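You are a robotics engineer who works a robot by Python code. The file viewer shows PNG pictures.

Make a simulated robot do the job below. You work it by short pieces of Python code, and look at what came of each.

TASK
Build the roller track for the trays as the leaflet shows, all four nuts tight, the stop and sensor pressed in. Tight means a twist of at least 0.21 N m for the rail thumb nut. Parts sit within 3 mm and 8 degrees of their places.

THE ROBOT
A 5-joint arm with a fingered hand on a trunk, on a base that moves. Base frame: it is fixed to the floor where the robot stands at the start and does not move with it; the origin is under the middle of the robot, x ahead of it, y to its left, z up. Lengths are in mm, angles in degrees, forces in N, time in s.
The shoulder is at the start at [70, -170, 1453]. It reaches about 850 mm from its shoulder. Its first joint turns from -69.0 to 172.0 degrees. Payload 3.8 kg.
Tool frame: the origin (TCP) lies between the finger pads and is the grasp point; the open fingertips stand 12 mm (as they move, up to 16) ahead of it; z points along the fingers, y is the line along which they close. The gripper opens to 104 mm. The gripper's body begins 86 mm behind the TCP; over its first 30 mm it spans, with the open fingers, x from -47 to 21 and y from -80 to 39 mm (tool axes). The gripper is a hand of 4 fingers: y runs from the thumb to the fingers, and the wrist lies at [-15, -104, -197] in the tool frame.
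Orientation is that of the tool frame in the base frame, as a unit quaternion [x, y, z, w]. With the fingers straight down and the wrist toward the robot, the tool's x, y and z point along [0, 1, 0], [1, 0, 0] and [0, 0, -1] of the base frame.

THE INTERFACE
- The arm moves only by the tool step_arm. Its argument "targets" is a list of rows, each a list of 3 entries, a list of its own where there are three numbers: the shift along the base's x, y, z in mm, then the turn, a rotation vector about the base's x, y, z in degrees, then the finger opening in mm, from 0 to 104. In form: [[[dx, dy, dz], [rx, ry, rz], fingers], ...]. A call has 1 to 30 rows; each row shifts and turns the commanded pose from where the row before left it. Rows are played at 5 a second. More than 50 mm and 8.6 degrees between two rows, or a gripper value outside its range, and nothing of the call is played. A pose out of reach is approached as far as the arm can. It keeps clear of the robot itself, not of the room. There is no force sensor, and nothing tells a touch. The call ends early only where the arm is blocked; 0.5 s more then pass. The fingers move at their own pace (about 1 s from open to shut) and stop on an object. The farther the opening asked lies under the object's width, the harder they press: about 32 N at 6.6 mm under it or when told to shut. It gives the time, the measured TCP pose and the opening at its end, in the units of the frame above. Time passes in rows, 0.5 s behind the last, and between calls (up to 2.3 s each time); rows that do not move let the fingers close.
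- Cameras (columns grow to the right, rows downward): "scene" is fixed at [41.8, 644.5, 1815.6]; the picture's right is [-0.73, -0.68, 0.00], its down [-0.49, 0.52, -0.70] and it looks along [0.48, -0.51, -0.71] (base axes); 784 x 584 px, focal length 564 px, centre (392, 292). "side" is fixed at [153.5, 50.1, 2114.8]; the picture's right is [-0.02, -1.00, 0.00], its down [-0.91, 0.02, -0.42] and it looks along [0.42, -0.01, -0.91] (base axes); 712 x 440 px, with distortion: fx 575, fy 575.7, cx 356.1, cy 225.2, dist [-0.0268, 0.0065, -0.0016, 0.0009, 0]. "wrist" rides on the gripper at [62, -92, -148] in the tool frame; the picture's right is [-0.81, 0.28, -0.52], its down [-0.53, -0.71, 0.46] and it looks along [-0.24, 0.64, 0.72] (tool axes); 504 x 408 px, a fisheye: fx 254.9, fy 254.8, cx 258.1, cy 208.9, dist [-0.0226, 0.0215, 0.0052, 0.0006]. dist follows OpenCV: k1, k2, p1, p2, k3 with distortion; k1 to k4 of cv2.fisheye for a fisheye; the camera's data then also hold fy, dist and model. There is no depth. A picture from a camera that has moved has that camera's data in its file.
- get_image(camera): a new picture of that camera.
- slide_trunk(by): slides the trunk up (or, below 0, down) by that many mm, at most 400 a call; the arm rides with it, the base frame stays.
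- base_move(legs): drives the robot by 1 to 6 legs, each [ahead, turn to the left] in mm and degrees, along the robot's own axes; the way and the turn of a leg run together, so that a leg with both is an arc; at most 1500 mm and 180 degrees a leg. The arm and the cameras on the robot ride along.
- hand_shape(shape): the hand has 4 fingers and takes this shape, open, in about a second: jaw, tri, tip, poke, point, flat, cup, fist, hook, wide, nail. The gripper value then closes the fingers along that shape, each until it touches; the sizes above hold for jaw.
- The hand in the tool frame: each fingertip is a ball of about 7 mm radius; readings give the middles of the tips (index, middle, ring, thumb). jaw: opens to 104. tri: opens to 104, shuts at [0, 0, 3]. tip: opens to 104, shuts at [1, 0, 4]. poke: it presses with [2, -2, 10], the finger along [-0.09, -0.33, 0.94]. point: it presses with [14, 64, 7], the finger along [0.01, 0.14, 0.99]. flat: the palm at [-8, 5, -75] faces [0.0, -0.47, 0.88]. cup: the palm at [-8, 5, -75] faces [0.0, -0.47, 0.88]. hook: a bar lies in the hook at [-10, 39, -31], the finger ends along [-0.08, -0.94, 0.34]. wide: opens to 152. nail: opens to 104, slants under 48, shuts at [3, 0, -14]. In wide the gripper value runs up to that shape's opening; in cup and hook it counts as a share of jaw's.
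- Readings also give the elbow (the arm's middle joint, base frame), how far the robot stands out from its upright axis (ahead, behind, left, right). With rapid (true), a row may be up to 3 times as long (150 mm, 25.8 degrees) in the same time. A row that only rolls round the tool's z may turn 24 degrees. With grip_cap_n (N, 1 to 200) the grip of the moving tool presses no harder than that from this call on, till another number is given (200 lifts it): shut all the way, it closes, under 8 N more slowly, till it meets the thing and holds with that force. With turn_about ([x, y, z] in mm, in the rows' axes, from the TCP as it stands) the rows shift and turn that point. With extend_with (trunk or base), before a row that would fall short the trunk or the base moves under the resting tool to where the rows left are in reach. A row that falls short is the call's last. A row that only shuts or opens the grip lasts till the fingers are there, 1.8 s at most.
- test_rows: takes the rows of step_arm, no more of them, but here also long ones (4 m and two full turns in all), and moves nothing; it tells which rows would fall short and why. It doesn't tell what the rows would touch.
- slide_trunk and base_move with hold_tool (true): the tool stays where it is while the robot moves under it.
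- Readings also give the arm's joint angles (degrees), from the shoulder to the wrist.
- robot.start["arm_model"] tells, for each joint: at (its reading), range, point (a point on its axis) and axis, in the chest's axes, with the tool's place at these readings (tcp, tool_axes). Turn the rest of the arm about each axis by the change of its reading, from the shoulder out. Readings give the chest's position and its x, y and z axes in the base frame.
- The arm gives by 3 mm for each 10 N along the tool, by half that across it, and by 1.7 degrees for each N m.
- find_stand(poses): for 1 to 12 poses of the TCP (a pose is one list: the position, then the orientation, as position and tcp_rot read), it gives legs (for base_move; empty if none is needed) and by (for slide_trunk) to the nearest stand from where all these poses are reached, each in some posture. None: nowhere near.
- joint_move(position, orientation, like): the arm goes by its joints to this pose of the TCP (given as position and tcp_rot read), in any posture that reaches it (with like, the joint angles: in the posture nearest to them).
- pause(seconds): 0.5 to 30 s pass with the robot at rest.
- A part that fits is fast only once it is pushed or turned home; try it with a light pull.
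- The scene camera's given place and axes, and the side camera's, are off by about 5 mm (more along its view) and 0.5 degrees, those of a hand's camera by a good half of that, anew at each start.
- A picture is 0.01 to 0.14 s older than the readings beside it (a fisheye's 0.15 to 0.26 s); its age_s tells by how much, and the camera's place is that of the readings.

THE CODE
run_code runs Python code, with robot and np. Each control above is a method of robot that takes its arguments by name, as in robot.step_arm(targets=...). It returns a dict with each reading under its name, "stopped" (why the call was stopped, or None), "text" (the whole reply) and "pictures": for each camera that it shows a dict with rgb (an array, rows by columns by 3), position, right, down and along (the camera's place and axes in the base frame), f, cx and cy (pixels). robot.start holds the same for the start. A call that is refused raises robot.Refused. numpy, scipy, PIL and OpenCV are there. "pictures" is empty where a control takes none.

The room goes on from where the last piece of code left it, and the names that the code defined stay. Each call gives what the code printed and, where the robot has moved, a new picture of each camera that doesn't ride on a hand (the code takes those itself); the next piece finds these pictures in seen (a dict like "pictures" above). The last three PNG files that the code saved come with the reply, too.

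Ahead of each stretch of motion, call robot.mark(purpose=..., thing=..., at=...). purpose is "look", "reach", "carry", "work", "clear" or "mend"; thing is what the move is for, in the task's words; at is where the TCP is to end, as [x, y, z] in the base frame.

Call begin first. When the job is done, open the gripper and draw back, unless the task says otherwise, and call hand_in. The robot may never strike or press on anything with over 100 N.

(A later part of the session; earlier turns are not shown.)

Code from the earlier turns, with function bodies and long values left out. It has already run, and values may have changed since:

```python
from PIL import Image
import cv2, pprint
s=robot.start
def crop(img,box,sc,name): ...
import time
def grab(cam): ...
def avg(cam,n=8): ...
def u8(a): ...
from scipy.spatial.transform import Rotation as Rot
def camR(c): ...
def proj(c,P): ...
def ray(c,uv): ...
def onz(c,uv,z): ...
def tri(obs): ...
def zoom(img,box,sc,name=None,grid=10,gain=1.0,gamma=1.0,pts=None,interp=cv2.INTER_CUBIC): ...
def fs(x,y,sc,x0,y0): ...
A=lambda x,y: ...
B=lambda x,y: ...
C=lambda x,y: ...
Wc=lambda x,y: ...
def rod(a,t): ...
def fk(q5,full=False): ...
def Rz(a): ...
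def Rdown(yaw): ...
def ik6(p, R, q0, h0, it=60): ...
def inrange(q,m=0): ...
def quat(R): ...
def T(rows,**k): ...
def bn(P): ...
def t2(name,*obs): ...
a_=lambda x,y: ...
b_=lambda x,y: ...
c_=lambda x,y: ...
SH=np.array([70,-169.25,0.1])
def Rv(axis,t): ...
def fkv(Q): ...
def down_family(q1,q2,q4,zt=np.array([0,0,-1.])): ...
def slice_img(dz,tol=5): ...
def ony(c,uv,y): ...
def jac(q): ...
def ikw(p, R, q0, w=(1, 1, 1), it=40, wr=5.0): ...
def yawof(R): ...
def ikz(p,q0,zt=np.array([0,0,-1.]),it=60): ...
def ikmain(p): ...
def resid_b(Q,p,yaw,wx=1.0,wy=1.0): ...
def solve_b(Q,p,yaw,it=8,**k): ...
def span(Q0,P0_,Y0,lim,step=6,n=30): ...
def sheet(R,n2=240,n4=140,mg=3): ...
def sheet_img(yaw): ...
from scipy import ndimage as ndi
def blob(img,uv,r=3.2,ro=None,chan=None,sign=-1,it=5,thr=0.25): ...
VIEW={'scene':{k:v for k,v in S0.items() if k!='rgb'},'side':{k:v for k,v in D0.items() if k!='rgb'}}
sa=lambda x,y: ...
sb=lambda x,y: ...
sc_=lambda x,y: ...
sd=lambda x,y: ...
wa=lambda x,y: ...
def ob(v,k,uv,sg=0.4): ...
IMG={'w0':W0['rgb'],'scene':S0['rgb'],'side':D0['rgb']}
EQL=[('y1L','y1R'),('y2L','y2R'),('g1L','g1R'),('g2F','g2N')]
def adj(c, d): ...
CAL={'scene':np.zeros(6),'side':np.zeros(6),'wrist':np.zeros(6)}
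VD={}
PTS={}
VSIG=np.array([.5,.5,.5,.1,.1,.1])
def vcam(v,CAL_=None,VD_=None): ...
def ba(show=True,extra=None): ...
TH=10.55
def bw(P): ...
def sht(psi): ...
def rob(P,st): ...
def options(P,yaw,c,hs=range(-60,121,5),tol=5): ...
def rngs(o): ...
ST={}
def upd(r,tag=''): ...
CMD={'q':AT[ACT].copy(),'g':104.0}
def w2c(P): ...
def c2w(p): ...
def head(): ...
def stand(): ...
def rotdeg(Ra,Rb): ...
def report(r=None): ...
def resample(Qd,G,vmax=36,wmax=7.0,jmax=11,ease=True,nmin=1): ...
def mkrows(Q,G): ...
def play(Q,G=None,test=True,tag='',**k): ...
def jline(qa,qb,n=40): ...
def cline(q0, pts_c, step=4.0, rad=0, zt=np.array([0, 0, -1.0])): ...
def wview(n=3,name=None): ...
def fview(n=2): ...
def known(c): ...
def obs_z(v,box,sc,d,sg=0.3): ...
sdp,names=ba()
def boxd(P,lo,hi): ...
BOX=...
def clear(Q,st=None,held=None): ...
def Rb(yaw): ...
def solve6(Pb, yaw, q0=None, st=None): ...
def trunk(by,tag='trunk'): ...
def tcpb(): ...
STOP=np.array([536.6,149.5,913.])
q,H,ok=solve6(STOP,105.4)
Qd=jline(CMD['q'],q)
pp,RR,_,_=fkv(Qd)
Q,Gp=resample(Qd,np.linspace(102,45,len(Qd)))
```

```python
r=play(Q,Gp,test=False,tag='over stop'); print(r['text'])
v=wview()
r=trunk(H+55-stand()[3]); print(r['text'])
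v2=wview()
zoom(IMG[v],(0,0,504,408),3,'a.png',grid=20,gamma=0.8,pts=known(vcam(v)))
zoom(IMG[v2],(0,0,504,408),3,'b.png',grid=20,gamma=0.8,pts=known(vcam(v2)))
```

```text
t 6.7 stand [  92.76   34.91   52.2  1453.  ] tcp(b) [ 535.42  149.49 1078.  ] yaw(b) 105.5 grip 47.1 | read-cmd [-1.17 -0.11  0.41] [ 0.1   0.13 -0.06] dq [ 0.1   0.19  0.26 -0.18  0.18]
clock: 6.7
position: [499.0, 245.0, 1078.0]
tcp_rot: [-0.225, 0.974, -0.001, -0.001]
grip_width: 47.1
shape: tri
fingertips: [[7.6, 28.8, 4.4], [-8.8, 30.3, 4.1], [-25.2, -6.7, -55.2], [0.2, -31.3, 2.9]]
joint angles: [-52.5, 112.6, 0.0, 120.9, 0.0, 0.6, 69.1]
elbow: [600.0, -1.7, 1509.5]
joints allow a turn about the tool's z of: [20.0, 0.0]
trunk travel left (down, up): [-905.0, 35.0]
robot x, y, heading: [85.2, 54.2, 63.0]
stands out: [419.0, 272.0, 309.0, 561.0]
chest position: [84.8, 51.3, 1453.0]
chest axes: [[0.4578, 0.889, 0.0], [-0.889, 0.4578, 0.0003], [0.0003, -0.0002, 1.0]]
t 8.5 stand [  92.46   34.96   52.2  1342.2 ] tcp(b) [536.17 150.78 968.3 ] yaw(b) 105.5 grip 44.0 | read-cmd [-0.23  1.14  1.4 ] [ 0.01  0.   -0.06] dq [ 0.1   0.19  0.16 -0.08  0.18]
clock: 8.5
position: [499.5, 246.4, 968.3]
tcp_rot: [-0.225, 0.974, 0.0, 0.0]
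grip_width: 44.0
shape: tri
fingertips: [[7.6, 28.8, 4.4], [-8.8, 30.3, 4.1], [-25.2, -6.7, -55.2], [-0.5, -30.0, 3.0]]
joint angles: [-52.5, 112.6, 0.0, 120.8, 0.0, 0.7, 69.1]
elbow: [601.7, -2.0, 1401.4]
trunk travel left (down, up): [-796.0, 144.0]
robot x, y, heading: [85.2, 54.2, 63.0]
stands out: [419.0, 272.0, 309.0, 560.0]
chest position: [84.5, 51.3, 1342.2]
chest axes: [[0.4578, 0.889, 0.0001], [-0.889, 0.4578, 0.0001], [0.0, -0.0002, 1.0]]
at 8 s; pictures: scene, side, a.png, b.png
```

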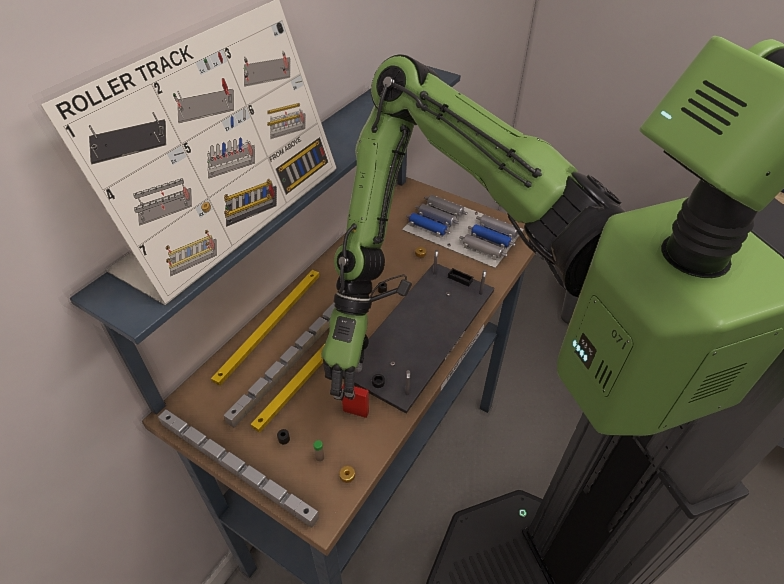

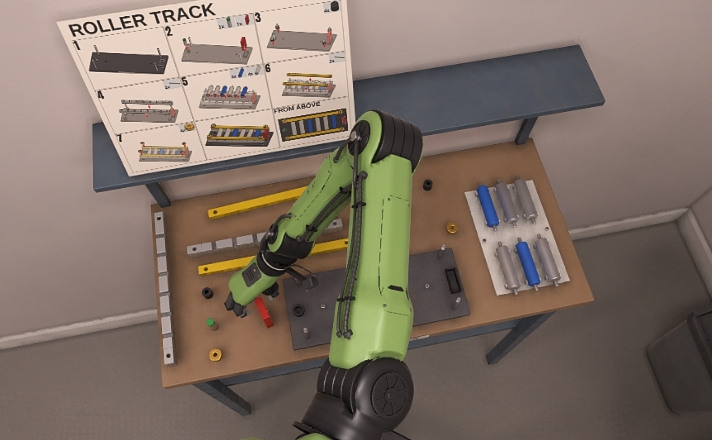

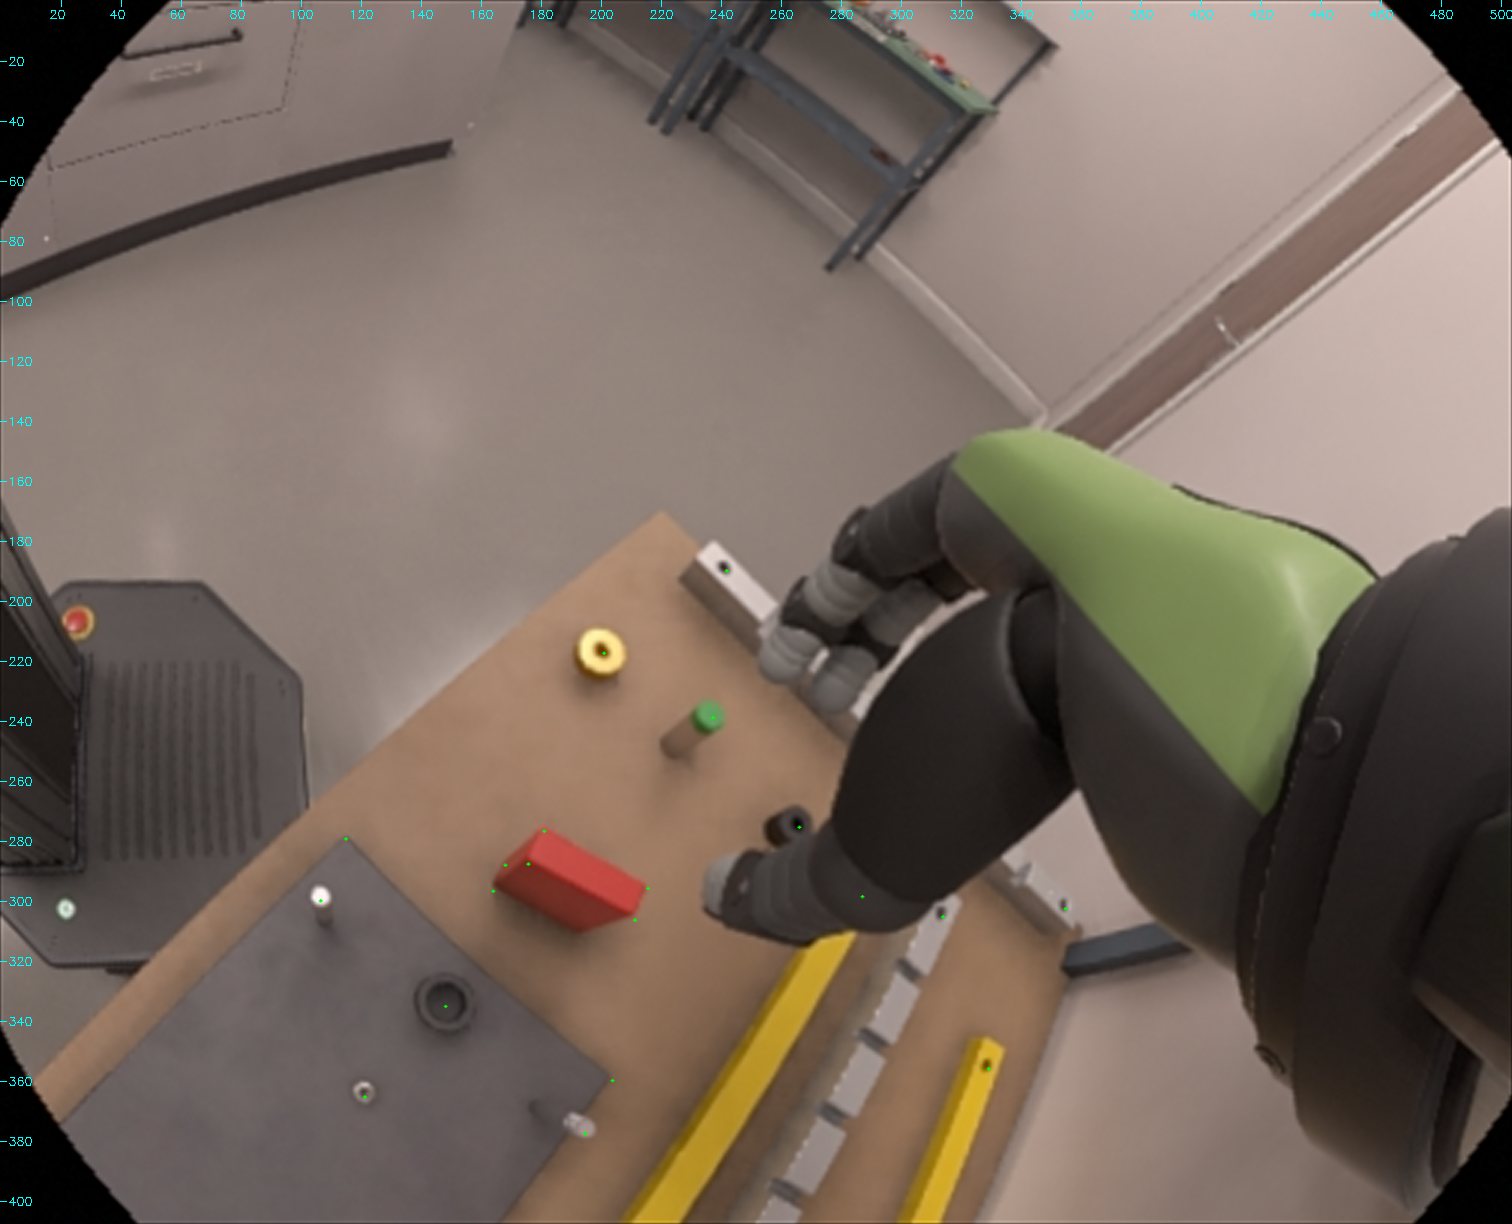

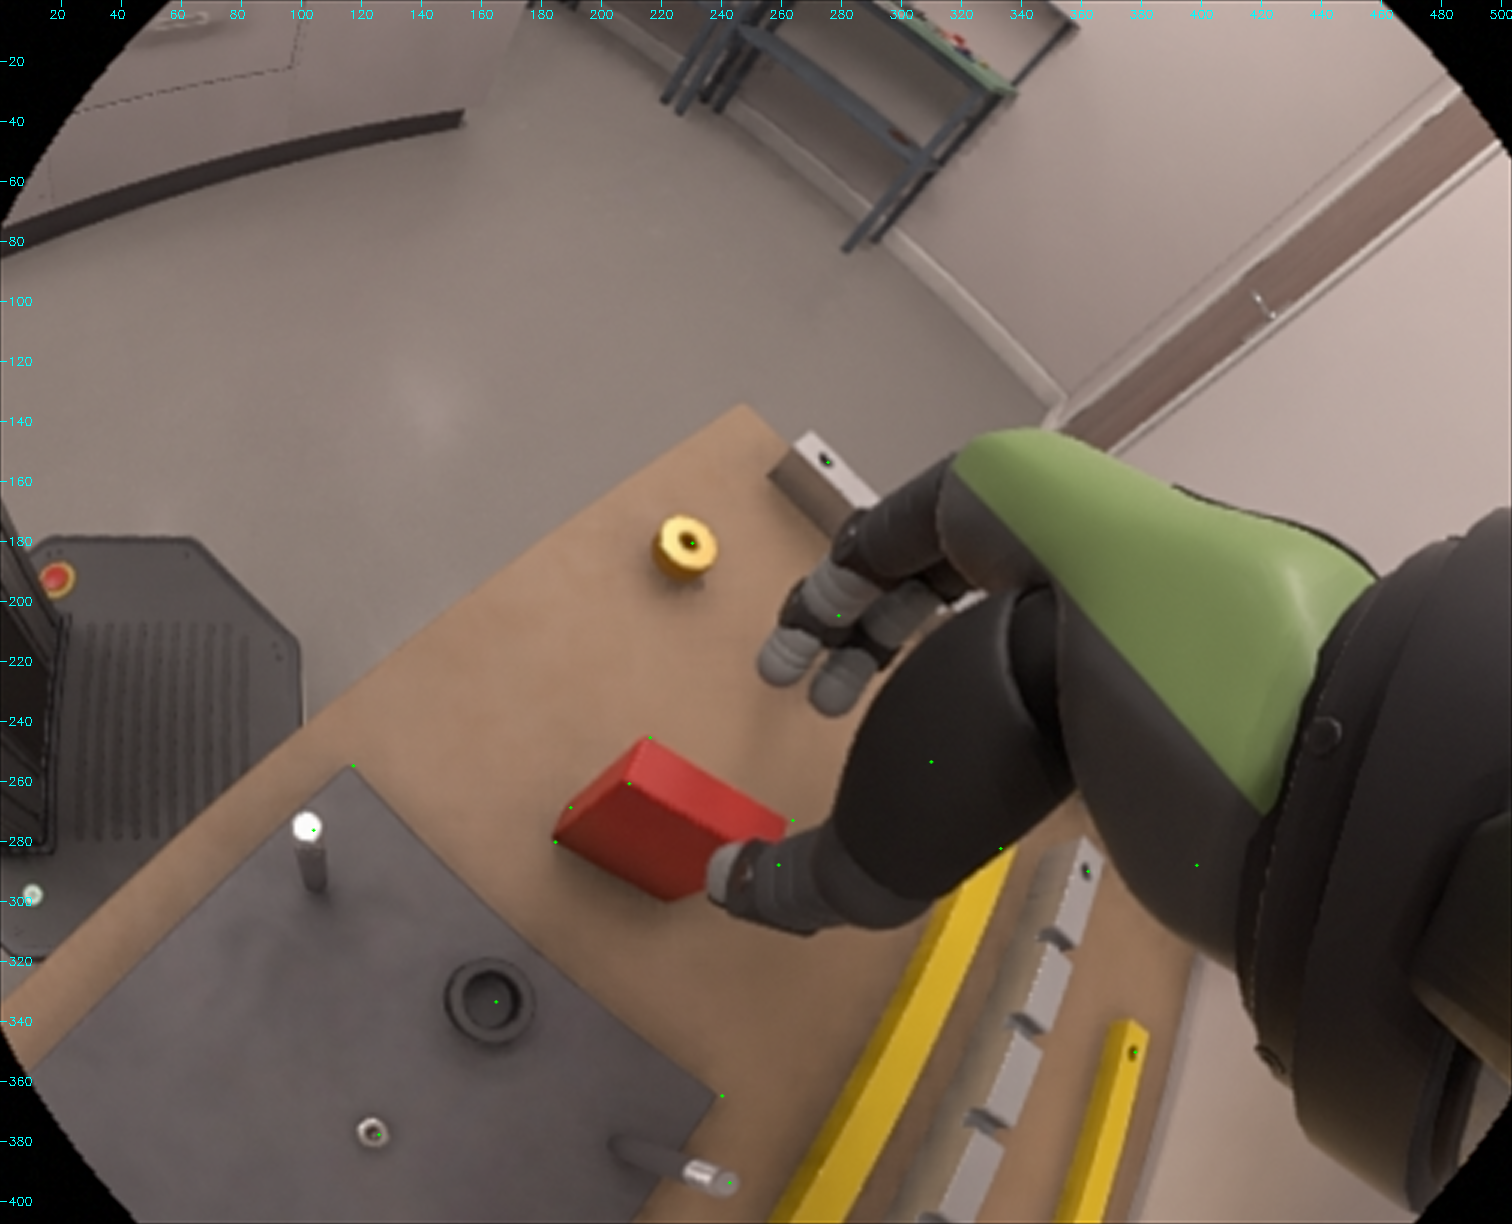

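```python
src=r'''
BW=Rz(TH)
def camb(c):
    c2=dict(c); c2['position']=BW.T@np.array(c['position']); R=camR(c)@BW; c2['right'],c2['down'],c2['along']=R; c2['Rm']=R; return c2
def camR(c):
    M=np.array([c['right'],c['down'],c['along']],float)
    return 1.5*M-0.5*M@M.T@M
def arc(r,z,a0,a1,n):
    a=np.linspace(a0,a1,n+2); return np.c_[r*np.cos(a),r*np.sin(a),np.full(n+2,z)]
def seg(a,b,n,m=0.12):
    t=np.linspace(m,1-m,n); t=np.r_[2*t[0]-t[1],t,2*t[-1]-t[-2]]; return np.array(a,float)+np.outer(t,np.array(b,float)-a)
def cyl_curves(cl,r,z0,z1,rh=0,n=10,top=True,near=True,bot=True,side=True,ns=4):
    az=np.arctan2(cl[1],cl[0]); d=np.hypot(cl[0],cl[1]); ha=np.arccos(min(1,r/max(d,1e-6)))
    C=[]
    if top: C.append(arc(r,z1,az+ha,az+2*np.pi-ha,n))
    if near: C.append(arc(r,z1,az-ha*.8,az+ha*.8,max(4,n-3)))
    if bot: C.append(arc(r,z0,az-ha*.9,az+ha*.9,max(4,n-2)))
    if side:
        for s_ in(-1,1): u=r*np.array([np.cos(az+s_*ha),np.sin(az+s_*ha)]); C.append(seg(np.r_[u,z0],np.r_[u,z1],ns))
    if rh: C.append(arc(rh,z1,az-np.pi/n,az+2*np.pi+0*np.pi/n,n))
    return C
def box_curves(cl,lo,hi,ns=(6,6,6),skipbot=False):
    C=[]; lo=np.array(lo,float); hi=np.array(hi,float); B=(lo,hi)
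    for ax in range(3):
        b,c=[k for k in range(3) if k!=ax]
        for i in(0,1):
            for j in(0,1):
                p=np.zeros(3); p[b]=B[i][b]; p[c]=B[j][c]; q=p.copy(); p[ax]=lo[ax]; q[ax]=hi[ax]
                s1=(cl[b]-p[b])*(2*i-1); s2=(cl[c]-p[c])*(2*j-1); dist=np.linalg.norm(cl-(p+q)/2)
                vis=(s1>0) or (s2>0)
                # skip edges of faces seen nearly edge-on
                f=cl_scale[0]
                if s1>0 and s1/dist*(hi[c]-lo[c])/dist*f<2.8: vis=False
                if s2>0 and s2/dist*(hi[b]-lo[b])/dist*f<2.8: vis=False
                if skipbot and ax!=2 and j==0: vis=False
                X=seg(p,q,ns[ax],m=min(.2,max(0.03,2.5/(hi[ax]-lo[ax]))))
                C.append(X if vis or not MEAS[0] else X*np.nan)
    return C
cl_scale=[255.]; MEAS=[False]
def pose(P,o):
    g=lambda k:P.get(o+'.'+k,0.)
    R=Rz(g('yaw'))
    if g('rx') or g('ry'): R=Rot.from_rotvec(np.radians([g('rx'),g('ry'),0])).as_matrix()@R
    return R,np.array([g('x'),g('y'),P['zb']+g('z')])
def studxy(P,k): return np.array([P['sw']/2*(1 if k[0]=='F' else -1),P['sl']/2*(1 if k[1]=='L' else -1),0.])
def plate_pt(P,x):
    R,t=pose(P,'pl'); return t+R@np.array(x,float)
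def curves(P,o,cb):
    kind=KIND[o]; R,t=pose(P,'pl' if kind in('plate','stud','sock','slot','screw') else o); pt=P['pt']
    if kind=='stud': t=t+R@studxy(P,o[2:])
    if kind=='sock': t=t+R@np.array([0,P['socky'],0])
    if kind=='slot': t=t+R@np.array([0,P['sloty'],0])
    if kind=='screw': t=t+R@np.array([0,P[o+'y'],0])
    cl=R.T@(cb-t)
    if kind=='plate': C=box_curves(cl,[-P['pw']/2,P['py0'],0],[P['pw']/2,P['py1'],pt],ns=(14,30,2),skipbot=True)[:8]
    if kind=='stud': C=cyl_curves(cl,P['sr'],pt,pt+P['sh'],n=7,near=False,bot=False,ns=12)
    if kind=='sock': C=cyl_curves(cl,P['sockR'],pt,pt+P['sockh'],P['sockr'],n=14,side=False)
    if kind=='screw': C=[arc(P['scr'],pt+P['sch'],0,2*np.pi,10)]
    if kind=='slot':
        C=box_curves(cl,[-P['slotL']/2,-P['slotW']/2,pt],[P['slotL']/2,P['slotW']/2,pt+P['sloth']],ns=(10,4,3))
        a,b,z=P['slotl']/2,P['slotw']/2,pt+P['sloth']; K=[(-a,-b,z),(a,-b,z),(a,b,z),(-a,b,z)]
        C+=[seg(K[i],K[(i+1)%4],(10,4)[i%2],m=(.06,.2)[i%2]) for i in range(4)]
    if kind=='stop': C=box_curves(cl,[-P['stopl']/2,-P['stopw']/2,0],[P['stopl']/2,P['stopw']/2,P['stoph']],ns=(10,4,14))
    if kind=='sensor': C=cyl_curves(cl,P['senr'],0,P['senh'],n=10,ns=10)
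    if kind=='spacer': C=cyl_curves(cl,P['spr'],0,P['sph'],P['sphr'],n=12)
    if kind=='nut': C=cyl_curves(cl,P['nutr'],0,P['nuth'],P['nuthr'],n=14,near=False,ns=2)
    if kind in('y','g'):
        L,W,Hh=P[kind+'L'],P[kind+'W'],P[kind+'H']
        C=box_curves(cl,[-W/2,-L/2,0],[W/2,L/2,Hh],ns=(3,30,3),skipbot=False)
        for s_ in(-1,1): C.append(arc(P[kind+'hr'],Hh,0,2*np.pi,8)+[0,s_*P['sl']/2,0])
    if kind=='roller':
        M=np.array([[0,0,1.],[1,0,0],[0,1,0]]); c2=M.T@cl; L=P['rolL']/2; sg=1 if c2[2]>0 else -1
        C=cyl_curves(c2,P['rolr'],-sg*L,sg*L,n=10,ns=14,near=False,top=abs(c2[2])>L or True)
        if MEAS[0] and abs(c2[2])<L+3: C[0]=C[0]*np.nan
        az=np.arctan2(c2[1],c2[0]); C.append(arc(P['rolr'],sg*L,az-1.2,az+1.2,7))
        C+=cyl_curves(c2,P['axr'],sg*(L+1),sg*P['axL']/2,n=5,ns=3,near=False,bot=False)
        C=[x@M.T for x in C]
    return [x@R.T+t for x in C]
def flat(C): return np.concatenate([x[1:-1] for x in C])
def measure(img,c,C,mask=None,rad=2.5,thr=2.0):
    U=[proj(c,np.nan_to_num(x,nan=1e4)) for x in C]; u=np.concatenate([x[1:-1] for x in U]); tg=np.concatenate([x[2:]-x[:-2] for x in U])
    X=flat(C); ok=~np.isnan(X[:,0])&((np.nan_to_num(X)-c['position'])@c['along']>20)
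    tg/=np.maximum(np.linalg.norm(tg,axis=1),1e-9)[:,None]; nn=np.c_[-tg[:,1],tg[:,0]]
    Hh,W=img.shape[:2]; ok&=(u[:,0]>5)&(u[:,0]<W-6)&(u[:,1]>5)&(u[:,1]<Hh-6)
    if mask is not None: ok&=~mask[np.clip(u[:,1].round().astype(int),0,Hh-1),np.clip(u[:,0].round().astype(int),0,W-1)]
    ii=np.where(ok)[0]
    if len(ii)==0: return ii,u[ii],nn[ii],np.zeros(0)
    ts=np.arange(-rad-.5,rad+.51,.25); S=u[ii,None,None]+nn[ii,None,None]*ts[None,:,None,None]+tg[ii,None,None]*np.array([-.7,0,.7])[None,None,:,None]
    S=S.astype(np.float32); pr=cv2.remap(img.astype(np.float32),S[...,0].reshape(len(ii),-1),S[...,1].reshape(len(ii),-1),cv2.INTER_CUBIC).reshape(len(ii),len(ts),3,3).mean(2)
    g=np.linalg.norm(pr[:,4:]-pr[:,:-4],axis=2)/np.sqrt(3); tt=ts[2:-2]
    g=ndi.gaussian_filter1d(g,1.0,axis=1,mode='nearest')
    pk=(g[:,1:-1]>=g[:,:-2])&(g[:,1:-1]>g[:,2:]); sc=np.where(pk,g[:,1:-1]*np.exp(-(tt[1:-1]/rad)**2*1.5),0); j=sc.argmax(1)+1; a=np.arange(len(ii))
    gm=g[a,j]; den=g[a,j-1]-2*gm+g[a,j+1]; off=tt[j]+.25*np.clip(0.5*(g[a,j-1]-g[a,j+1])/np.minimum(den,-1e-6),-1,1)
    good=(sc.max(1)>0)&(gm>thr)
    return ii[good],(u[ii]+nn[ii]*off[:,None])[good],nn[ii][good],np.minimum(1,gm[good]/7)
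def toolpose(v):
    c=VIEW[v]; Rt=camR(c).T@MOUNT_R; return np.array(c['position'])-Rt@MOUNT_P,Rt
def handmask(v):
    m=np.zeros((408,504),np.uint8); c=VIEW[v]; p,R=toolpose(v); cc=adj(c,CAL['wrist']); T=np.array(c['ST']['fingertips']) if 'ST' in c else np.array(s['fingertips'])
    cv2.fillPoly(m,[np.array([(274,268),(281,240),(300,212),(316,200),(308,175),(313,148),(340,138),(400,157),(460,185),(504,160),(504,408),(470,408),(428,382),(408,325),(380,312),(352,275),(310,312),(285,312)])],1)
    def cap(a,b,r):
        for t in np.linspace(0,1,8):
            X=p+R@(np.array(a)*(1-t)+np.array(b)*t); u=proj(cc,X)[0]; cv2.circle(m,(int(u[0]),int(u[1])),int(255*r/np.linalg.norm(X-cc['position'])+2),1,-1)
    for i,kx in((0,12),(1,-8),(2,-27)):
        if T[i][2]>-25:
            mid=[(T[i][0]+kx)/2,max(T[i][1]*.45+36,T[i][1]+4),-22]; cap(T[i],mid,9); cap(mid,[kx,48,-55],10)
    mid=[0,T[3][1]*.7-18,-22]; cap(T[3],mid,10); cap(mid,[0,T[3][1]*.3-36,-55],13)
    yy,xx=np.mgrid[:408,:504]; m[np.hypot(xx-258,yy-209)>272]=1
    return m>0
def getcam(v,P):
    g=lambda o:np.array([P.get(o+'.%d'%i,0.) for i in range(6)])
    k=v.split('_')[0]
    if k in('scene','side'): return camb(adj(VIEW[k],g(k)))
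    return camb(adj(adj(VIEW[v],g(v)),g('wrist')))
def occl(P,objs,o,X,cb):
    bad=np.zeros(len(X),bool); X=np.nan_to_num(X)
    for o2 in objs:
        if o2==o or KIND[o2] in('plate','screw'): continue
        k=KIND[o2]; R,t=pose(P,'pl' if k in('stud','sock','slot') else o2)
        if k=='stud': t=t+R@studxy(P,o2[2:]); h=[P['sr'],P['sr'],P['pt']+P['sh']]
        elif k=='sock': t=t+R@[0,P['socky'],0]; h=[11,11,P['pt']+P['sockh']]
        elif k=='slot': t=t+R@[0,P['sloty'],0]; h=[P['slotL']/2,P['slotW']/2,P['pt']+P['sloth']]
        elif k=='stop': h=[P['stopl']/2,P['stopw']/2,P['stoph']]
        elif k=='sensor': h=[P['senr']]*2+[P['senh']]
        elif k=='spacer': h=[P['spr']]*2+[P['sph']]
        elif k=='nut': h=[P['nutr']]*2+[P['nuth']]
        elif k=='roller': t=t-R@[0,0,P['rolr']]; h=[P['rolL']/2,P['rolr'],2*P['rolr']]
        else: h=[P[k+'W']/2,P[k+'L']/2,P[k+'H']]
        lo=np.array([-h[0]-1,-h[1]-1,0]); hi=np.array(h)+1; a=R.T@(cb-t); d=(X-t)@R-a; d=np.where(np.abs(d)<1e-9,1e-9,d)
        t0=(lo-a)/d; t1=(hi-a)/d; tn=np.minimum(t0,t1).max(1); tf=np.maximum(t0,t1).min(1)
        bad|=(tn<tf)&(tn>0)&(tn<1-2.5/np.linalg.norm(d,axis=1))
    return bad
def meas_view(v,objs,P,rad=2.5,mask=None,occ=()):
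    c=getcam(v,P); out={}; cl_scale[0]=c['f']
    m=handmask(v) if v[0]=='w' else np.zeros(IMG[v].shape[:2],bool)
    if mask is not None: m=m|mask
    for o in objs:
        MEAS[0]=True; C=curves(P,o,c['position']); MEAS[0]=False
        ii,u,nn,w=measure(IMG[v],c,C,m,rad)
        if len(ii):
            k=~occl(P,list(objs)+list(occ),o,flat(C)[ii],c['position'])
            if k.sum()>=3: out[o]=(ii[k],u[k],nn[k],w[k])
    return out
def efit(views,free,prior,P=None,rads=(3,2,1.5),sig=0.35,extra=None,show=True,masks={},occ=()):
    P=PAR if P is None else P; P0=dict(P)
    mu=np.array([prior[k][0] if isinstance(prior.get(k),tuple) else P0.get(k,0.) for k in free]); sg=np.array([(prior[k][1] if isinstance(prior[k],tuple) else prior[k]) if k in prior else 10. for k in free])
    for rad in rads:
        M={v:meas_view(v,objs,P,rad,masks.get(v),occ) for v,objs in views.items()}
        blocks=[(v,o) for v in M for o in M[v]]
        def rb(P,v,o,c):
            ii,u,nn,w=M[v][o]; return ((proj(c,flat(curves(P,o,c['position']))[ii])-u)*nn).sum(1)
        def dep(k,v,o):
            h=k.split('.')[0]
            if '.' not in k: return True
            if h in VIEW or h=='wrist': return h==v.split('_')[0] or (h=='wrist' and v[0]=='w')
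            return h==o or (h=='pl' and KIND[o] in('plate','stud','sock','slot','screw'))
        for it in range(2):
            cams={v:getcam(v,P) for v in M}; r0=[rb(P,v,o,cams[v]) for v,o in blocks]; off=np.cumsum([0]+[len(x) for x in r0])
            J=np.zeros((off[-1],len(free))); e0=extra(P) if extra else np.zeros(0); Je=np.zeros((len(e0),len(free)))
            for j,k in enumerate(free):
                P2=dict(P); P2[k]=P.get(k,0.)+0.01; h=k.split('.')[0]; c2={}
                for b,(v,o) in enumerate(blocks):
                    if dep(k,v,o):
                        if v not in c2: c2[v]=getcam(v,P2) if (h in VIEW or h=='wrist') else cams[v]
                        J[off[b]:off[b+1],j]=(rb(P2,v,o,c2[v])-r0[b])/0.01
                if extra: Je[:,j]=(extra(P2)-e0)/0.01
            r=np.concatenate(r0); w0=np.concatenate([M[v][o][3]*WK.get(KIND[o],1) for v,o in blocks])/sig; x=np.array([P.get(k,0.) for k in free]); d=np.zeros(len(free))
            for k in range(6):
                rr=r+J@d; w=w0/np.sqrt(1+(rr/(0.25*rad))**2)
                A_=np.vstack([J*w[:,None],np.diag(1/sg),Je]); b_=-np.r_[r*w,(x-mu)/sg,e0]; Hs=A_.T@A_; d=np.linalg.solve(Hs,A_.T@b_)
            for k,xx in zip(free,x+d): P[k]=float(xx)
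    sd=np.sqrt(np.diag(np.linalg.inv(Hs))); rr=r+J@d; LAST['M']=M; LAST['sd']=dict(zip(free,sd))
    if show:
        print('fit n=%d med|r|=%.2f'%(len(rr),np.median(np.abs(rr))),' '.join('%s=%.2f(%.2f)'%(k,P[k],s_) for k,s_ in zip(free,sd) if show==2 or not k.split('.')[0] in VIEW))
    return P
LAST={}; WK={'screw':0.6,'nut':0.8}
def overlay(v,objs,box,sc,name=None,P=None,gamma=0.7,meas=True,extra=None):
    P=PAR if P is None else P; c=getcam(v,P); cl_scale[0]=c['f']; MEAS[0]=True
    X=np.concatenate([flat(curves(P,o,c['position'])) for o in objs]); MEAS[0]=False; X=X[~np.isnan(X[:,0])]
    pp={(0,255,0):proj(c,X)}
    if meas and v in LAST.get('M',{}) and LAST['M'][v]: pp={(255,0,255):np.concatenate([m[1] for m in LAST['M'][v].values()]),**pp}
    if extra is not None: pp[(0,255,255)]=proj(c,extra)
    return zoom(IMG[v],box,sc,name,grid=20,gamma=gamma,pts=pp)
'''
exec(src); open('lib1.py','w').write(src)
# nominal mount from readings
Ms=[];Ps=[]
for v in ['w1','w2','w3']:
    c=VIEW[v]; Ms.append(camR(c)@c['ST']['R']); Ps.append(c['ST']['R'].T@(c['position']-c['ST']['p']))
Ms.append(camR(VIEW['w0'])@Rot.from_quat(s['tcp_rot']).as_matrix()); Ps.append(Rot.from_quat(s['tcp_rot']).as_matrix().T@(VIEW['w0']['position']-np.array(s['position'])))
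MOUNT_R=Rot.from_matrix(Ms).mean().as_matrix(); MOUNT_P=np.mean(Ps,0); print(MOUNT_R.round(4).tolist(),np.array(Ps),[rotdeg(m,MOUNT_R) for m in Ms])
PB={k:bn(v) for k,v in PTS.items()}
PAR={'zb':861.0,'pt':8.5,'pl.x':532.7,'pl.y':-99.2,'pl.yaw':0.0,'sw':123.6,'sl':330.3,'sr':3.9,'sh':74,'pw':163.2,'py0':-199.7,'py1':199.7,'socky':175,'sockR':12.8,'sockr':8.5,'sockh':14.5,
'sloty':-182,'slotL':57,'slotW':22,'slotl':50.5,'slotw':15.5,'sloth':14.5,'scLy':120.2,'scRy':-120.2,'scr':5,'sch':3,
'stopl':49,'stopw':15,'stoph':72.3,'senr':8,'senh':46.5,'spr':10,'sph':18,'sphr':4.4,'nutr':14,'nuth':13.6,'nuthr':4.3,'yL':366,'yW':20,'yH':12,'yhr':4.4,'gL':366,'gW':20,'gH':25.5,'ghr':4.4,
'rolL':100,'rolr':12.5,'axr':4,'axL':128,'stop.x':536.6,'stop.y':149.5,'stop.yaw':15.4,'sen.x':535.3,'sen.y':266.3}
KIND={'plate':'plate','sock':'sock','slot':'slot','scL':'screw','scR':'screw','stop':'stop','sen':'sensor'}
for k in('FL','NL','FR','NR'): KIND['st'+k]='stud'
for i in '1234':
    for o,kd in(('sp'+i,'spacer'),('n'+i,'nut')): KIND[o]=kd; PAR[o+'.x'],PAR[o+'.y']=PB[o][:2]
for o,(a,b) in {'y1':('y1L','y1R'),'y2':('y2L','y2R'),'g1':('g1L','g1R'),'g2':('g2N','g2F')}.items():
    KIND[o]=o[0]; PAR[o+'.x'],PAR[o+'.y']=((PB[a]+PB[b])/2)[:2]; d=PB[a]-PB[b]; PAR[o+'.yaw']=np.degrees(np.arctan2(-d[0],d[1]))
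for k in CAL:
    for i in range(6): PAR['%s.%d'%(k,i)]=CAL[k][i]
for k in VD:
    for i in range(6): PAR['%s.%d'%(k,i)]=VD[k][i]
ALL=list(KIND)
def vk(v): return ['%s.%d'%(v,i) for i in range(6)]
def vprior(v,sg=VSIG): return {k:(0.,s_) for k,s_ in zip(vk(v),sg)}
for v in('w2','w3'): efit({v:ALL},vk(v),vprior(v,VSIG*2),rads=(4,3,2),show=2)
overlay('w3',ALL,(80,140,400,408),4,'a.png',meas=False); overlay('side',ALL,(180,160,480,370),5,'b.png',meas=False)
Image.fromarray(u8(IMG['w3']*np.where(handmask('w3'),0.5,1.2)[...,None])).save('c.png')
```

```text
[[-0.8103, 0.2741, -0.5179], [-0.5324, -0.7136, 0.4554], [-0.2447, 0.6448, 0.7242]] [[  62.57  -91.59 -148.2 ]
 [  60.92  -91.95 -147.02]
 [  61.84  -94.33 -147.4 ]
 [  62.2   -93.2  -148.6 ]] [array([0.01, 0.11, 0.06]), array([ 0.02, -0.11,  0.03]), array([-0.  , -0.03, -0.13]), array([-0.03,  0.03,  0.04])]
fit n=483 med|r|=0.28 w2.0=-0.40(0.28) w2.1=2.61(0.24) w2.2=-2.00(0.15) w2.3=0.16(0.04) w2.4=0.20(0.04) w2.5=0.00(0.03)
fit n=376 med|r|=0.35 w3.0=0.78(0.18) w3.1=0.87(0.16) w3.2=0.66(0.10) w3.3=0.06(0.03) w3.4=0.05(0.03) w3.5=-0.20(0.03)
at 8 s; pictures: a.png, b.png, c.png
```

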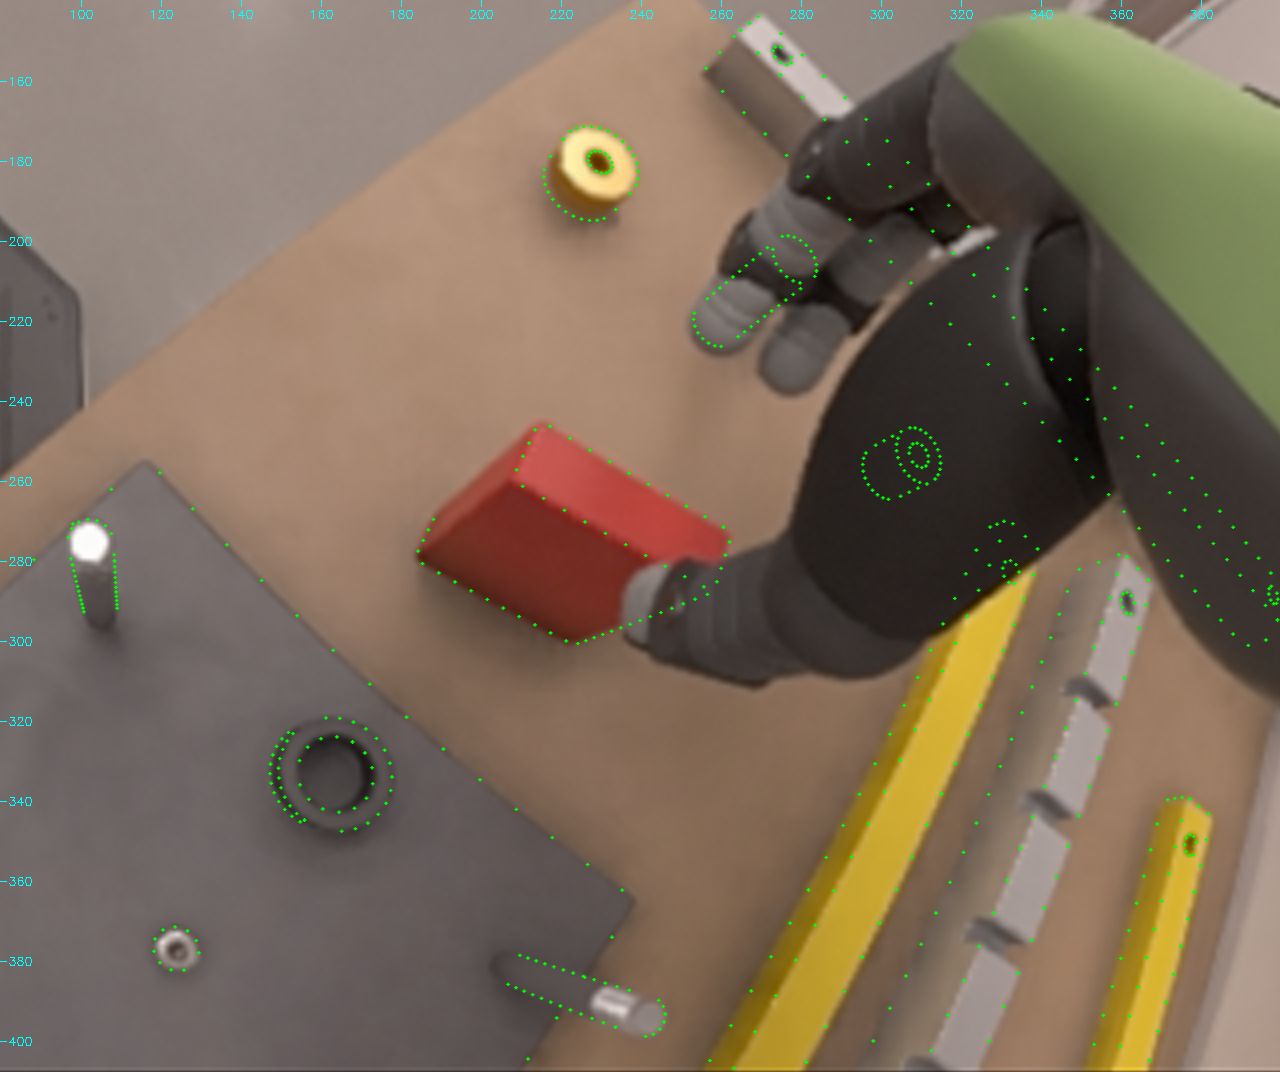

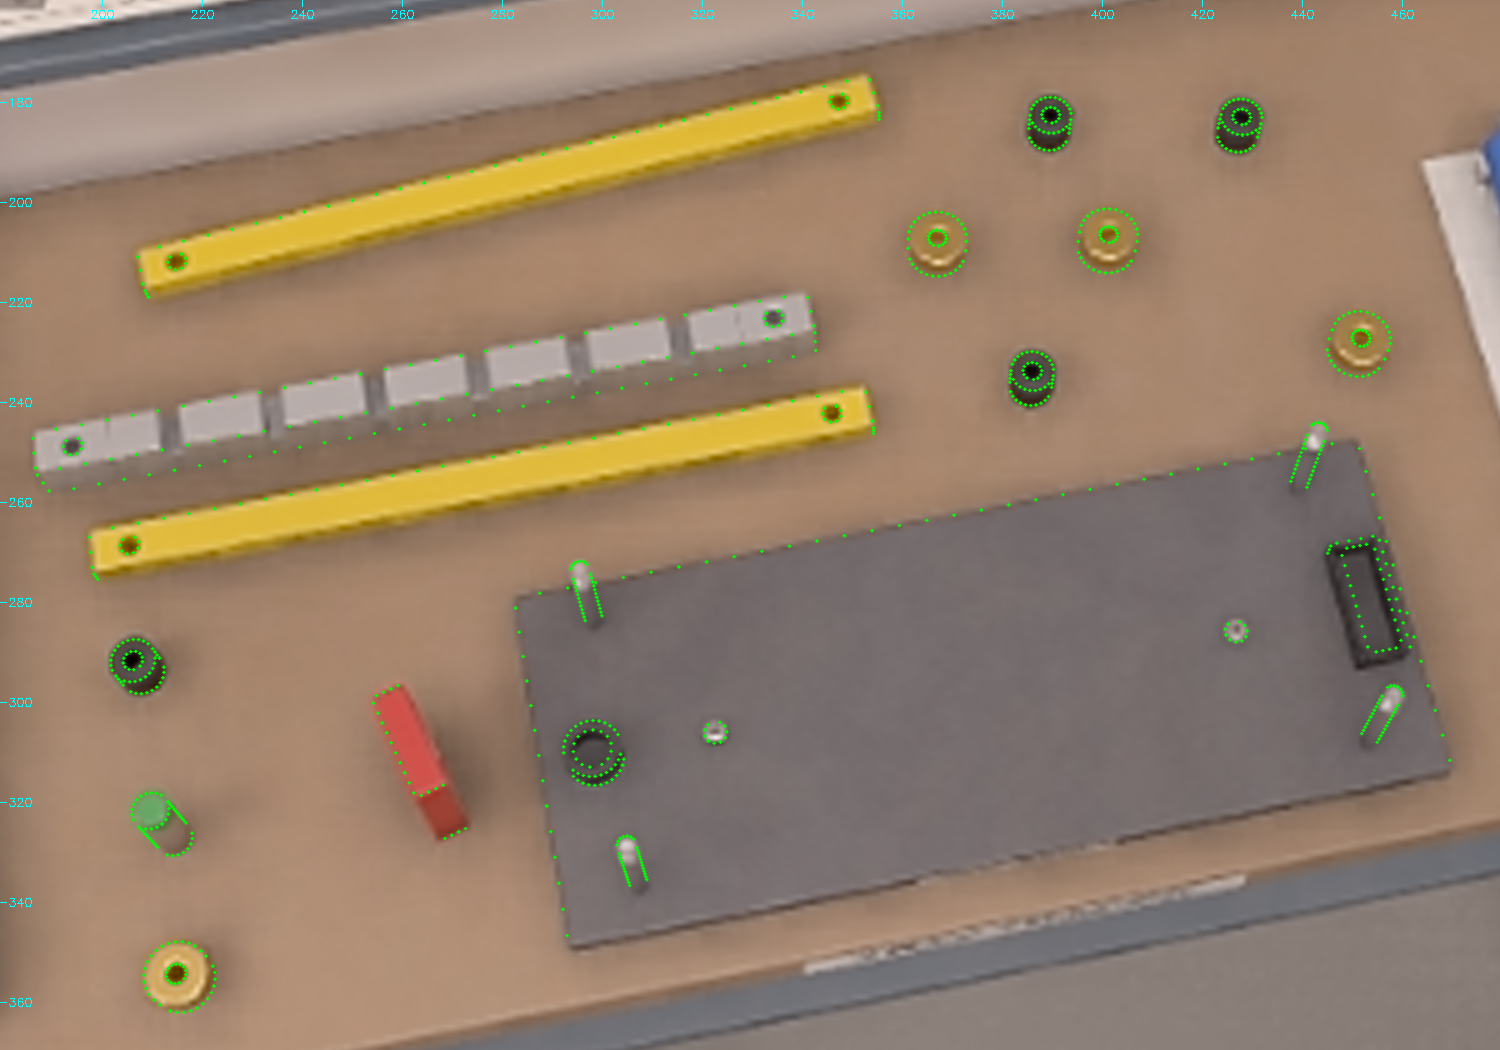

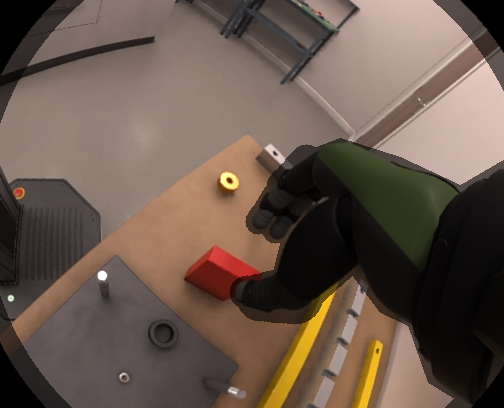

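```python
PAR.update({'sloty':-177,'nutr':13})
VSIG=np.array([.7,.7,.7,.08,.08,.08])
DIMS=['zb','pt','sw','sl','sr','sh','pw','py0','py1','socky','sockR','sockr','sockh','sloty','slotL','slotW','slotl','slotw','sloth','scLy','scRy','scr','sch','stopl','stopw','stoph','senr','senh','spr','sph','sphr','nutr','nuth','nuthr','yL','yW','yH','yhr','gL','gW','gH','ghr']
def posekeys(objs): return [o+'.'+k for o in objs if KIND[o] in('stop','sensor','spacer','nut','y','g','roller') for k in(('x','y','yaw') if KIND[o] in('stop','y','g','roller') else('x','y'))]
sf=np.array([3,3,6,.35,.35,.35])
def gprior(wv):
    pr={**vprior('scene',sf),**vprior('side',sf),**vprior('wrist',sf*.6)}
    for v in wv: pr.update(vprior(v,VSIG))
    pr.update({k:1.5 for k in DIMS}); pr['zb']=10
    return pr
def tipobs(P):
    # fingertip ball centres seen in the wrist picture
    out=[]
    for v,i,uv in TIPOBS:
        p,R=toolpose(v); c=adj(VIEW[v],np.array([P['wrist.%d'%j] for j in range(6)]))
        out.append((proj(c,p+R@np.array(VIEW[v]['ST']['fingertips'][i]))[0]-uv)/1.0)
    return np.ravel(out)
TIPOBS=[]
MOUNT_P=np.array([62,-92.3,-148.])
WV=['w0','w1','w2','w3']
GV={v:ALL for v in ['scene','side']+WV}
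t=time.time()
free=vk('scene')+vk('side')+vk('wrist')+sum([vk(v) for v in WV],[])+['pl.x','pl.y','pl.yaw']+DIMS+posekeys(ALL)
efit(GV,free,gprior(WV),rads=(2.5,1.6,1.3),show=2); print(time.time()-t)
p_,R_=toolpose('w3'); c=adj(VIEW['w3'],np.array([PAR['wrist.%d'%j] for j in range(6)]))
tp=proj(c,p_+np.array(VIEW['w3']['ST']['fingertips'])@R_.T); print(tp)
zoom(IMG['w3'],(225,195,305,315),8,'a.png',pts=tp,gamma=0.7)
overlay('w1',ALL,(60,90,260,325),5,'b.png')
```

```text
fit n=4208 med|r|=0.14 scene.0=2.51(1.38) scene.1=-4.13(1.54) scene.2=0.96(1.83) scene.3=-0.54(0.04) scene.4=0.33(0.08) scene.5=-0.29(0.08) side.0=1.33(1.33) side.1=-0.14(1.57) side.2=-3.59(2.06) side.3=-0.25(0.06) side.4=-0.03(0.07) side.5=-0.22(0.10) wrist.0=-1.83(1.03) wrist.1=0.80(1.03) wrist.2=-0.11(1.52) wrist.3=-0.27(0.07) wrist.4=-0.03(0.07) wrist.5=-0.12(0.09) w0.0=0.27(0.62) w0.1=-0.26(0.62) w0.2=-0.70(0.60) w0.3=-0.03(0.05) w0.4=-0.08(0.06) w0.5=-0.01(0.05) w1.0=-0.43(0.48) w1.1=-0.15(0.45) w1.2=0.47(0.45) w1.3=0.02(0.05) w1.4=0.00(0.05) w1.5=0.00(0.04) w2.0=-0.56(0.47) w2.1=0.75(0.46) w2.2=-0.95(0.44) w2.3=-0.03(0.05) w2.4=0.09(0.05) w2.5=0.08(0.05) w3.0=0.44(0.46) w3.1=-0.22(0.46) w3.2=1.17(0.42) w3.3=-0.00(0.05) w3.4=-0.01(0.05) w3.5=-0.09(0.05) pl.x=532.18(0.70) pl.y=-99.94(0.74) pl.yaw=0.07(0.11) zb=860.67(2.01) pt=10.03(0.22) sw=123.70(0.23) sl=330.36(0.50) sr=3.81(0.03) sh=72.35(0.27) pw=164.22(0.28) py0=-199.96(0.38) py1=200.45(0.31) socky=175.69(0.27) sockR=12.84(0.05) sockr=8.77(0.07) sockh=14.42(0.26) sloty=-179.63(0.29) slotL=55.01(0.49) slotW=21.12(0.29) slotl=52.64(0.50) slotw=20.17(0.29) sloth=13.79(0.20) scLy=120.39(0.24) scRy=-119.92(0.43) scr=4.43(0.11) sch=3.93(0.41) stopl=48.74(0.14) stopw=14.76(0.10) stoph=73.36(0.21) senr=7.76(0.06) senh=48.32(0.20) spr=10.72(0.05) sph=18.27(0.12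) sphr=3.78(0.08) nutr=12.77(0.08) nuth=14.32(0.16) nuthr=4.34(0.08) yL=364.11(0.58) yW=20.31(0.10) yH=12.65(0.11) yhr=4.23(0.09) gL=364.07(0.58) gW=20.30(0.09) gH=26.91(0.12) ghr=4.11(0.08) stop.x=535.76(0.70) stop.y=148.90(0.78) stop.yaw=14.80(0.20) sen.x=535.17(0.80) sen.y=264.83(0.87) sp1.x=614.70(0.87) sp1.y=272.19(0.97) n1.x=470.81(0.77) n1.y=268.08(0.81) sp2.x=673.63(0.89) sp2.y=-156.62(0.97) n2.x=754.32(0.97) n2.y=-128.29(1.09) sp3.x=805.52(1.07) sp3.y=-195.18(1.19) n3.x=739.41(1.03) n3.y=-209.17(1.10) sp4.x=786.02(1.14) sp4.y=-286.07(1.20) n4.x=662.41(1.05) n4.y=-314.13(1.04) y1.x=673.22(0.81) y1.y=104.58(0.97) y1.yaw=0.16(0.11) y2.x=825.28(1.00) y2.y=69.13(1.21) y2.yaw=4.09(0.12) g1.x=720.76(0.88) g1.y=123.13(1.05) g1.yaw=0.02(0.11) g2.x=650.00(1.01) g2.y=364.35(1.09) g2.yaw=90.05(0.11)
18.90665316581726
[[258.42 221.75]
 [275.41 230.65]
 [338.97 253.15]
 [245.2  291.89]]
at 8 s; pictures: a.png, b.png
```

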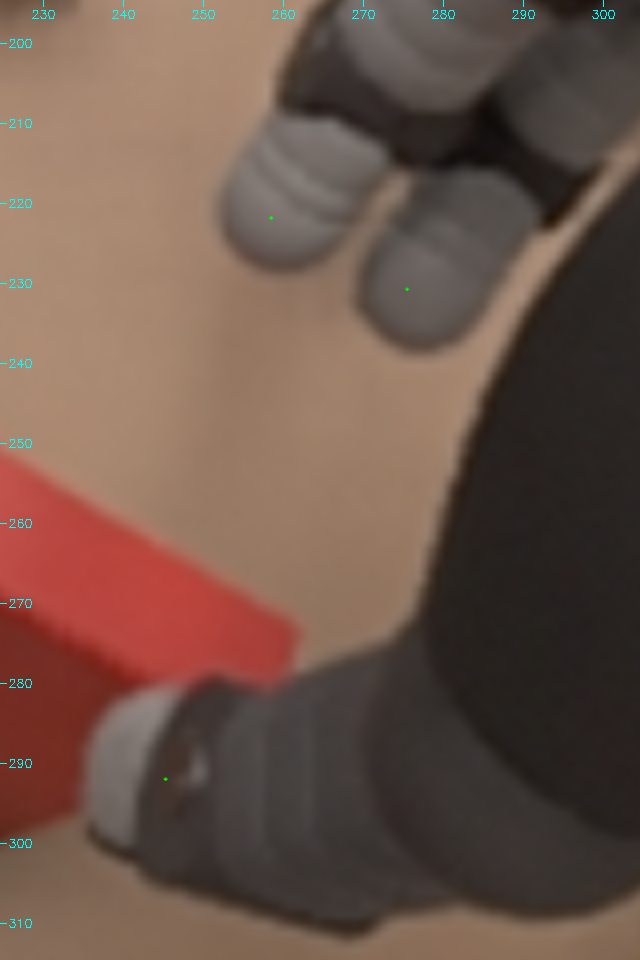

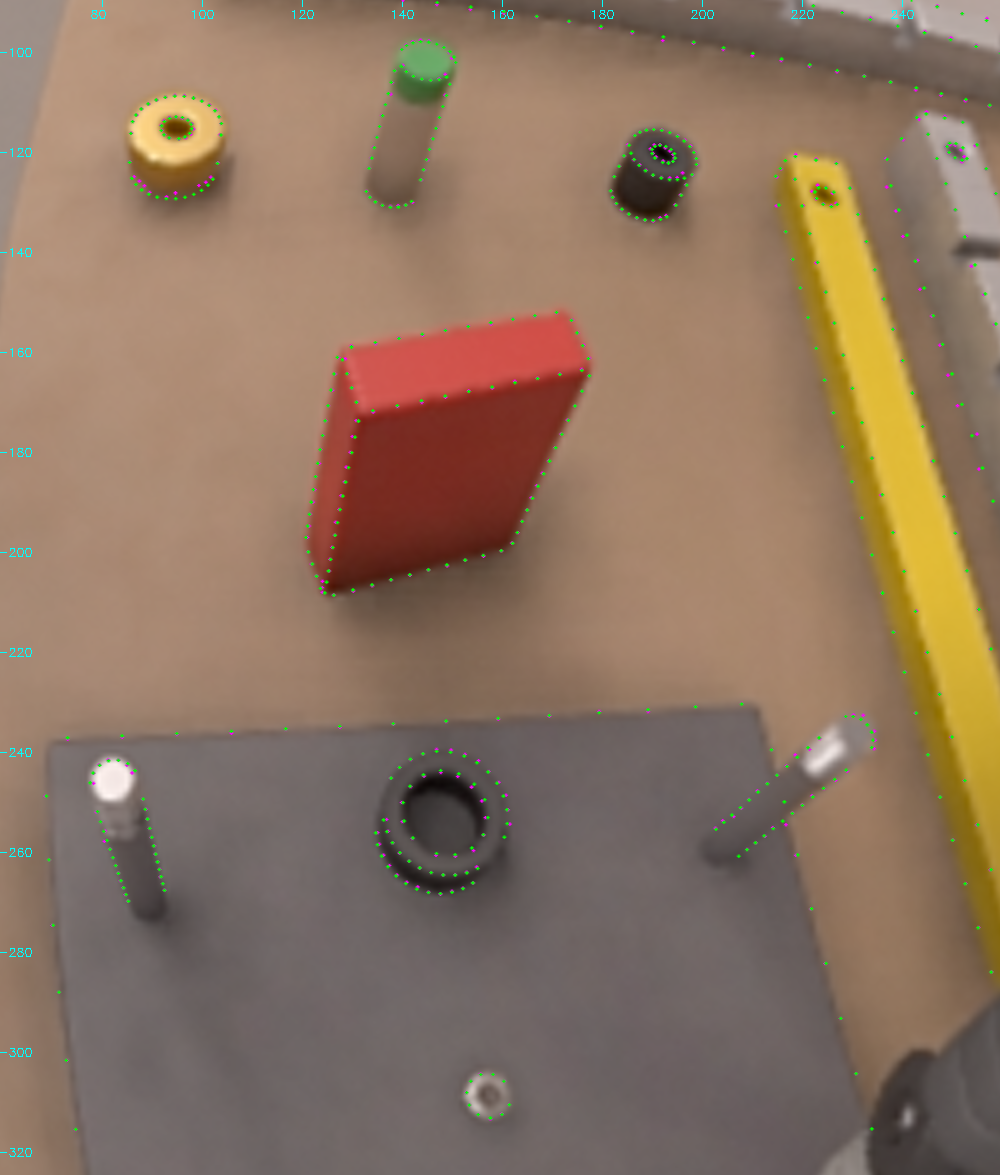

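```python
HC=[1453.3+(H+55-1453.0)]   # commanded chest height
def trunk_to(Ht,tag='trunk'):
    by=Ht-HC[0]; r=trunk(by,tag); HC[0]=Ht; return r
def grip(g,cap=None,tag='grip'):
    k={} if cap is None else {'grip_cap_n':cap}
    r=robot.step_arm(targets=[[[0,0,0],[0,0,0],float(g)]],**k); CMD['g']=float(g); upd(r,tag); report(r); print('tips',ST['fingertips']); return r
trunk_to(H)
r=grip(0,25); print(r['text'])
v=wview(); fview()
overlay(v,ALL,(130,150,370,390),5,'a.png',meas=False)
```

```text
t 9.7 stand [  93.48   34.97   52.2  1286.8 ] tcp(b) [536.38 149.72 914.  ] yaw(b) 105.5 grip 44.0 | read-cmd [-1.    0.1   2.55] [ 0.01 -0.   -0.06] dq [ 0.1   0.19  0.16 -0.08  0.18]
t 11.4 stand [  93.78   34.92   52.21 1286.8 ] tcp(b) [536.56 149.59 913.7 ] yaw(b) 105.3 grip 11.9 | read-cmd [-1.03  0.    2.35] [ 0.01 -0.02  0.08] dq [ 0.1   0.09  0.16 -0.08  0.18]
tips [[8.4, 13.4, 3.8], [-9.7, 11.6, 4.2], [-25.2, -6.7, -55.2], [-0.2, -16.3, 3.0]]
clock: 11.4
position: [500.1, 245.3, 913.7]
tcp_rot: [-0.224, 0.975, 0.0, 0.0]
grip_width: 11.9
shape: tri
fingertips: [[8.4, 13.4, 3.8], [-9.7, 11.6, 4.2], [-25.2, -6.7, -55.2], [-0.2, -16.3, 3.0]]
joint angles: [-52.5, 112.5, 0.0, 120.8, 0.0, 0.7, 69.1]
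elbow: [602.2, 0.1, 1343.7]
joints allow a turn about the tool's z of: [20.0, 0.0]
trunk travel left (down, up): [-740.0, 200.0]
robot x, y, heading: [85.2, 54.2, 63.0]
stands out: [419.0, 272.0, 309.0, 561.0]
chest position: [85.8, 51.5, 1286.8]
chest axes: [[0.4578, 0.8891, -0.0001], [-0.8891, 0.4578, 0.0003], [0.0003, 0.0, 1.0]]
at 11 s; pictures: scene, side, a.png
```

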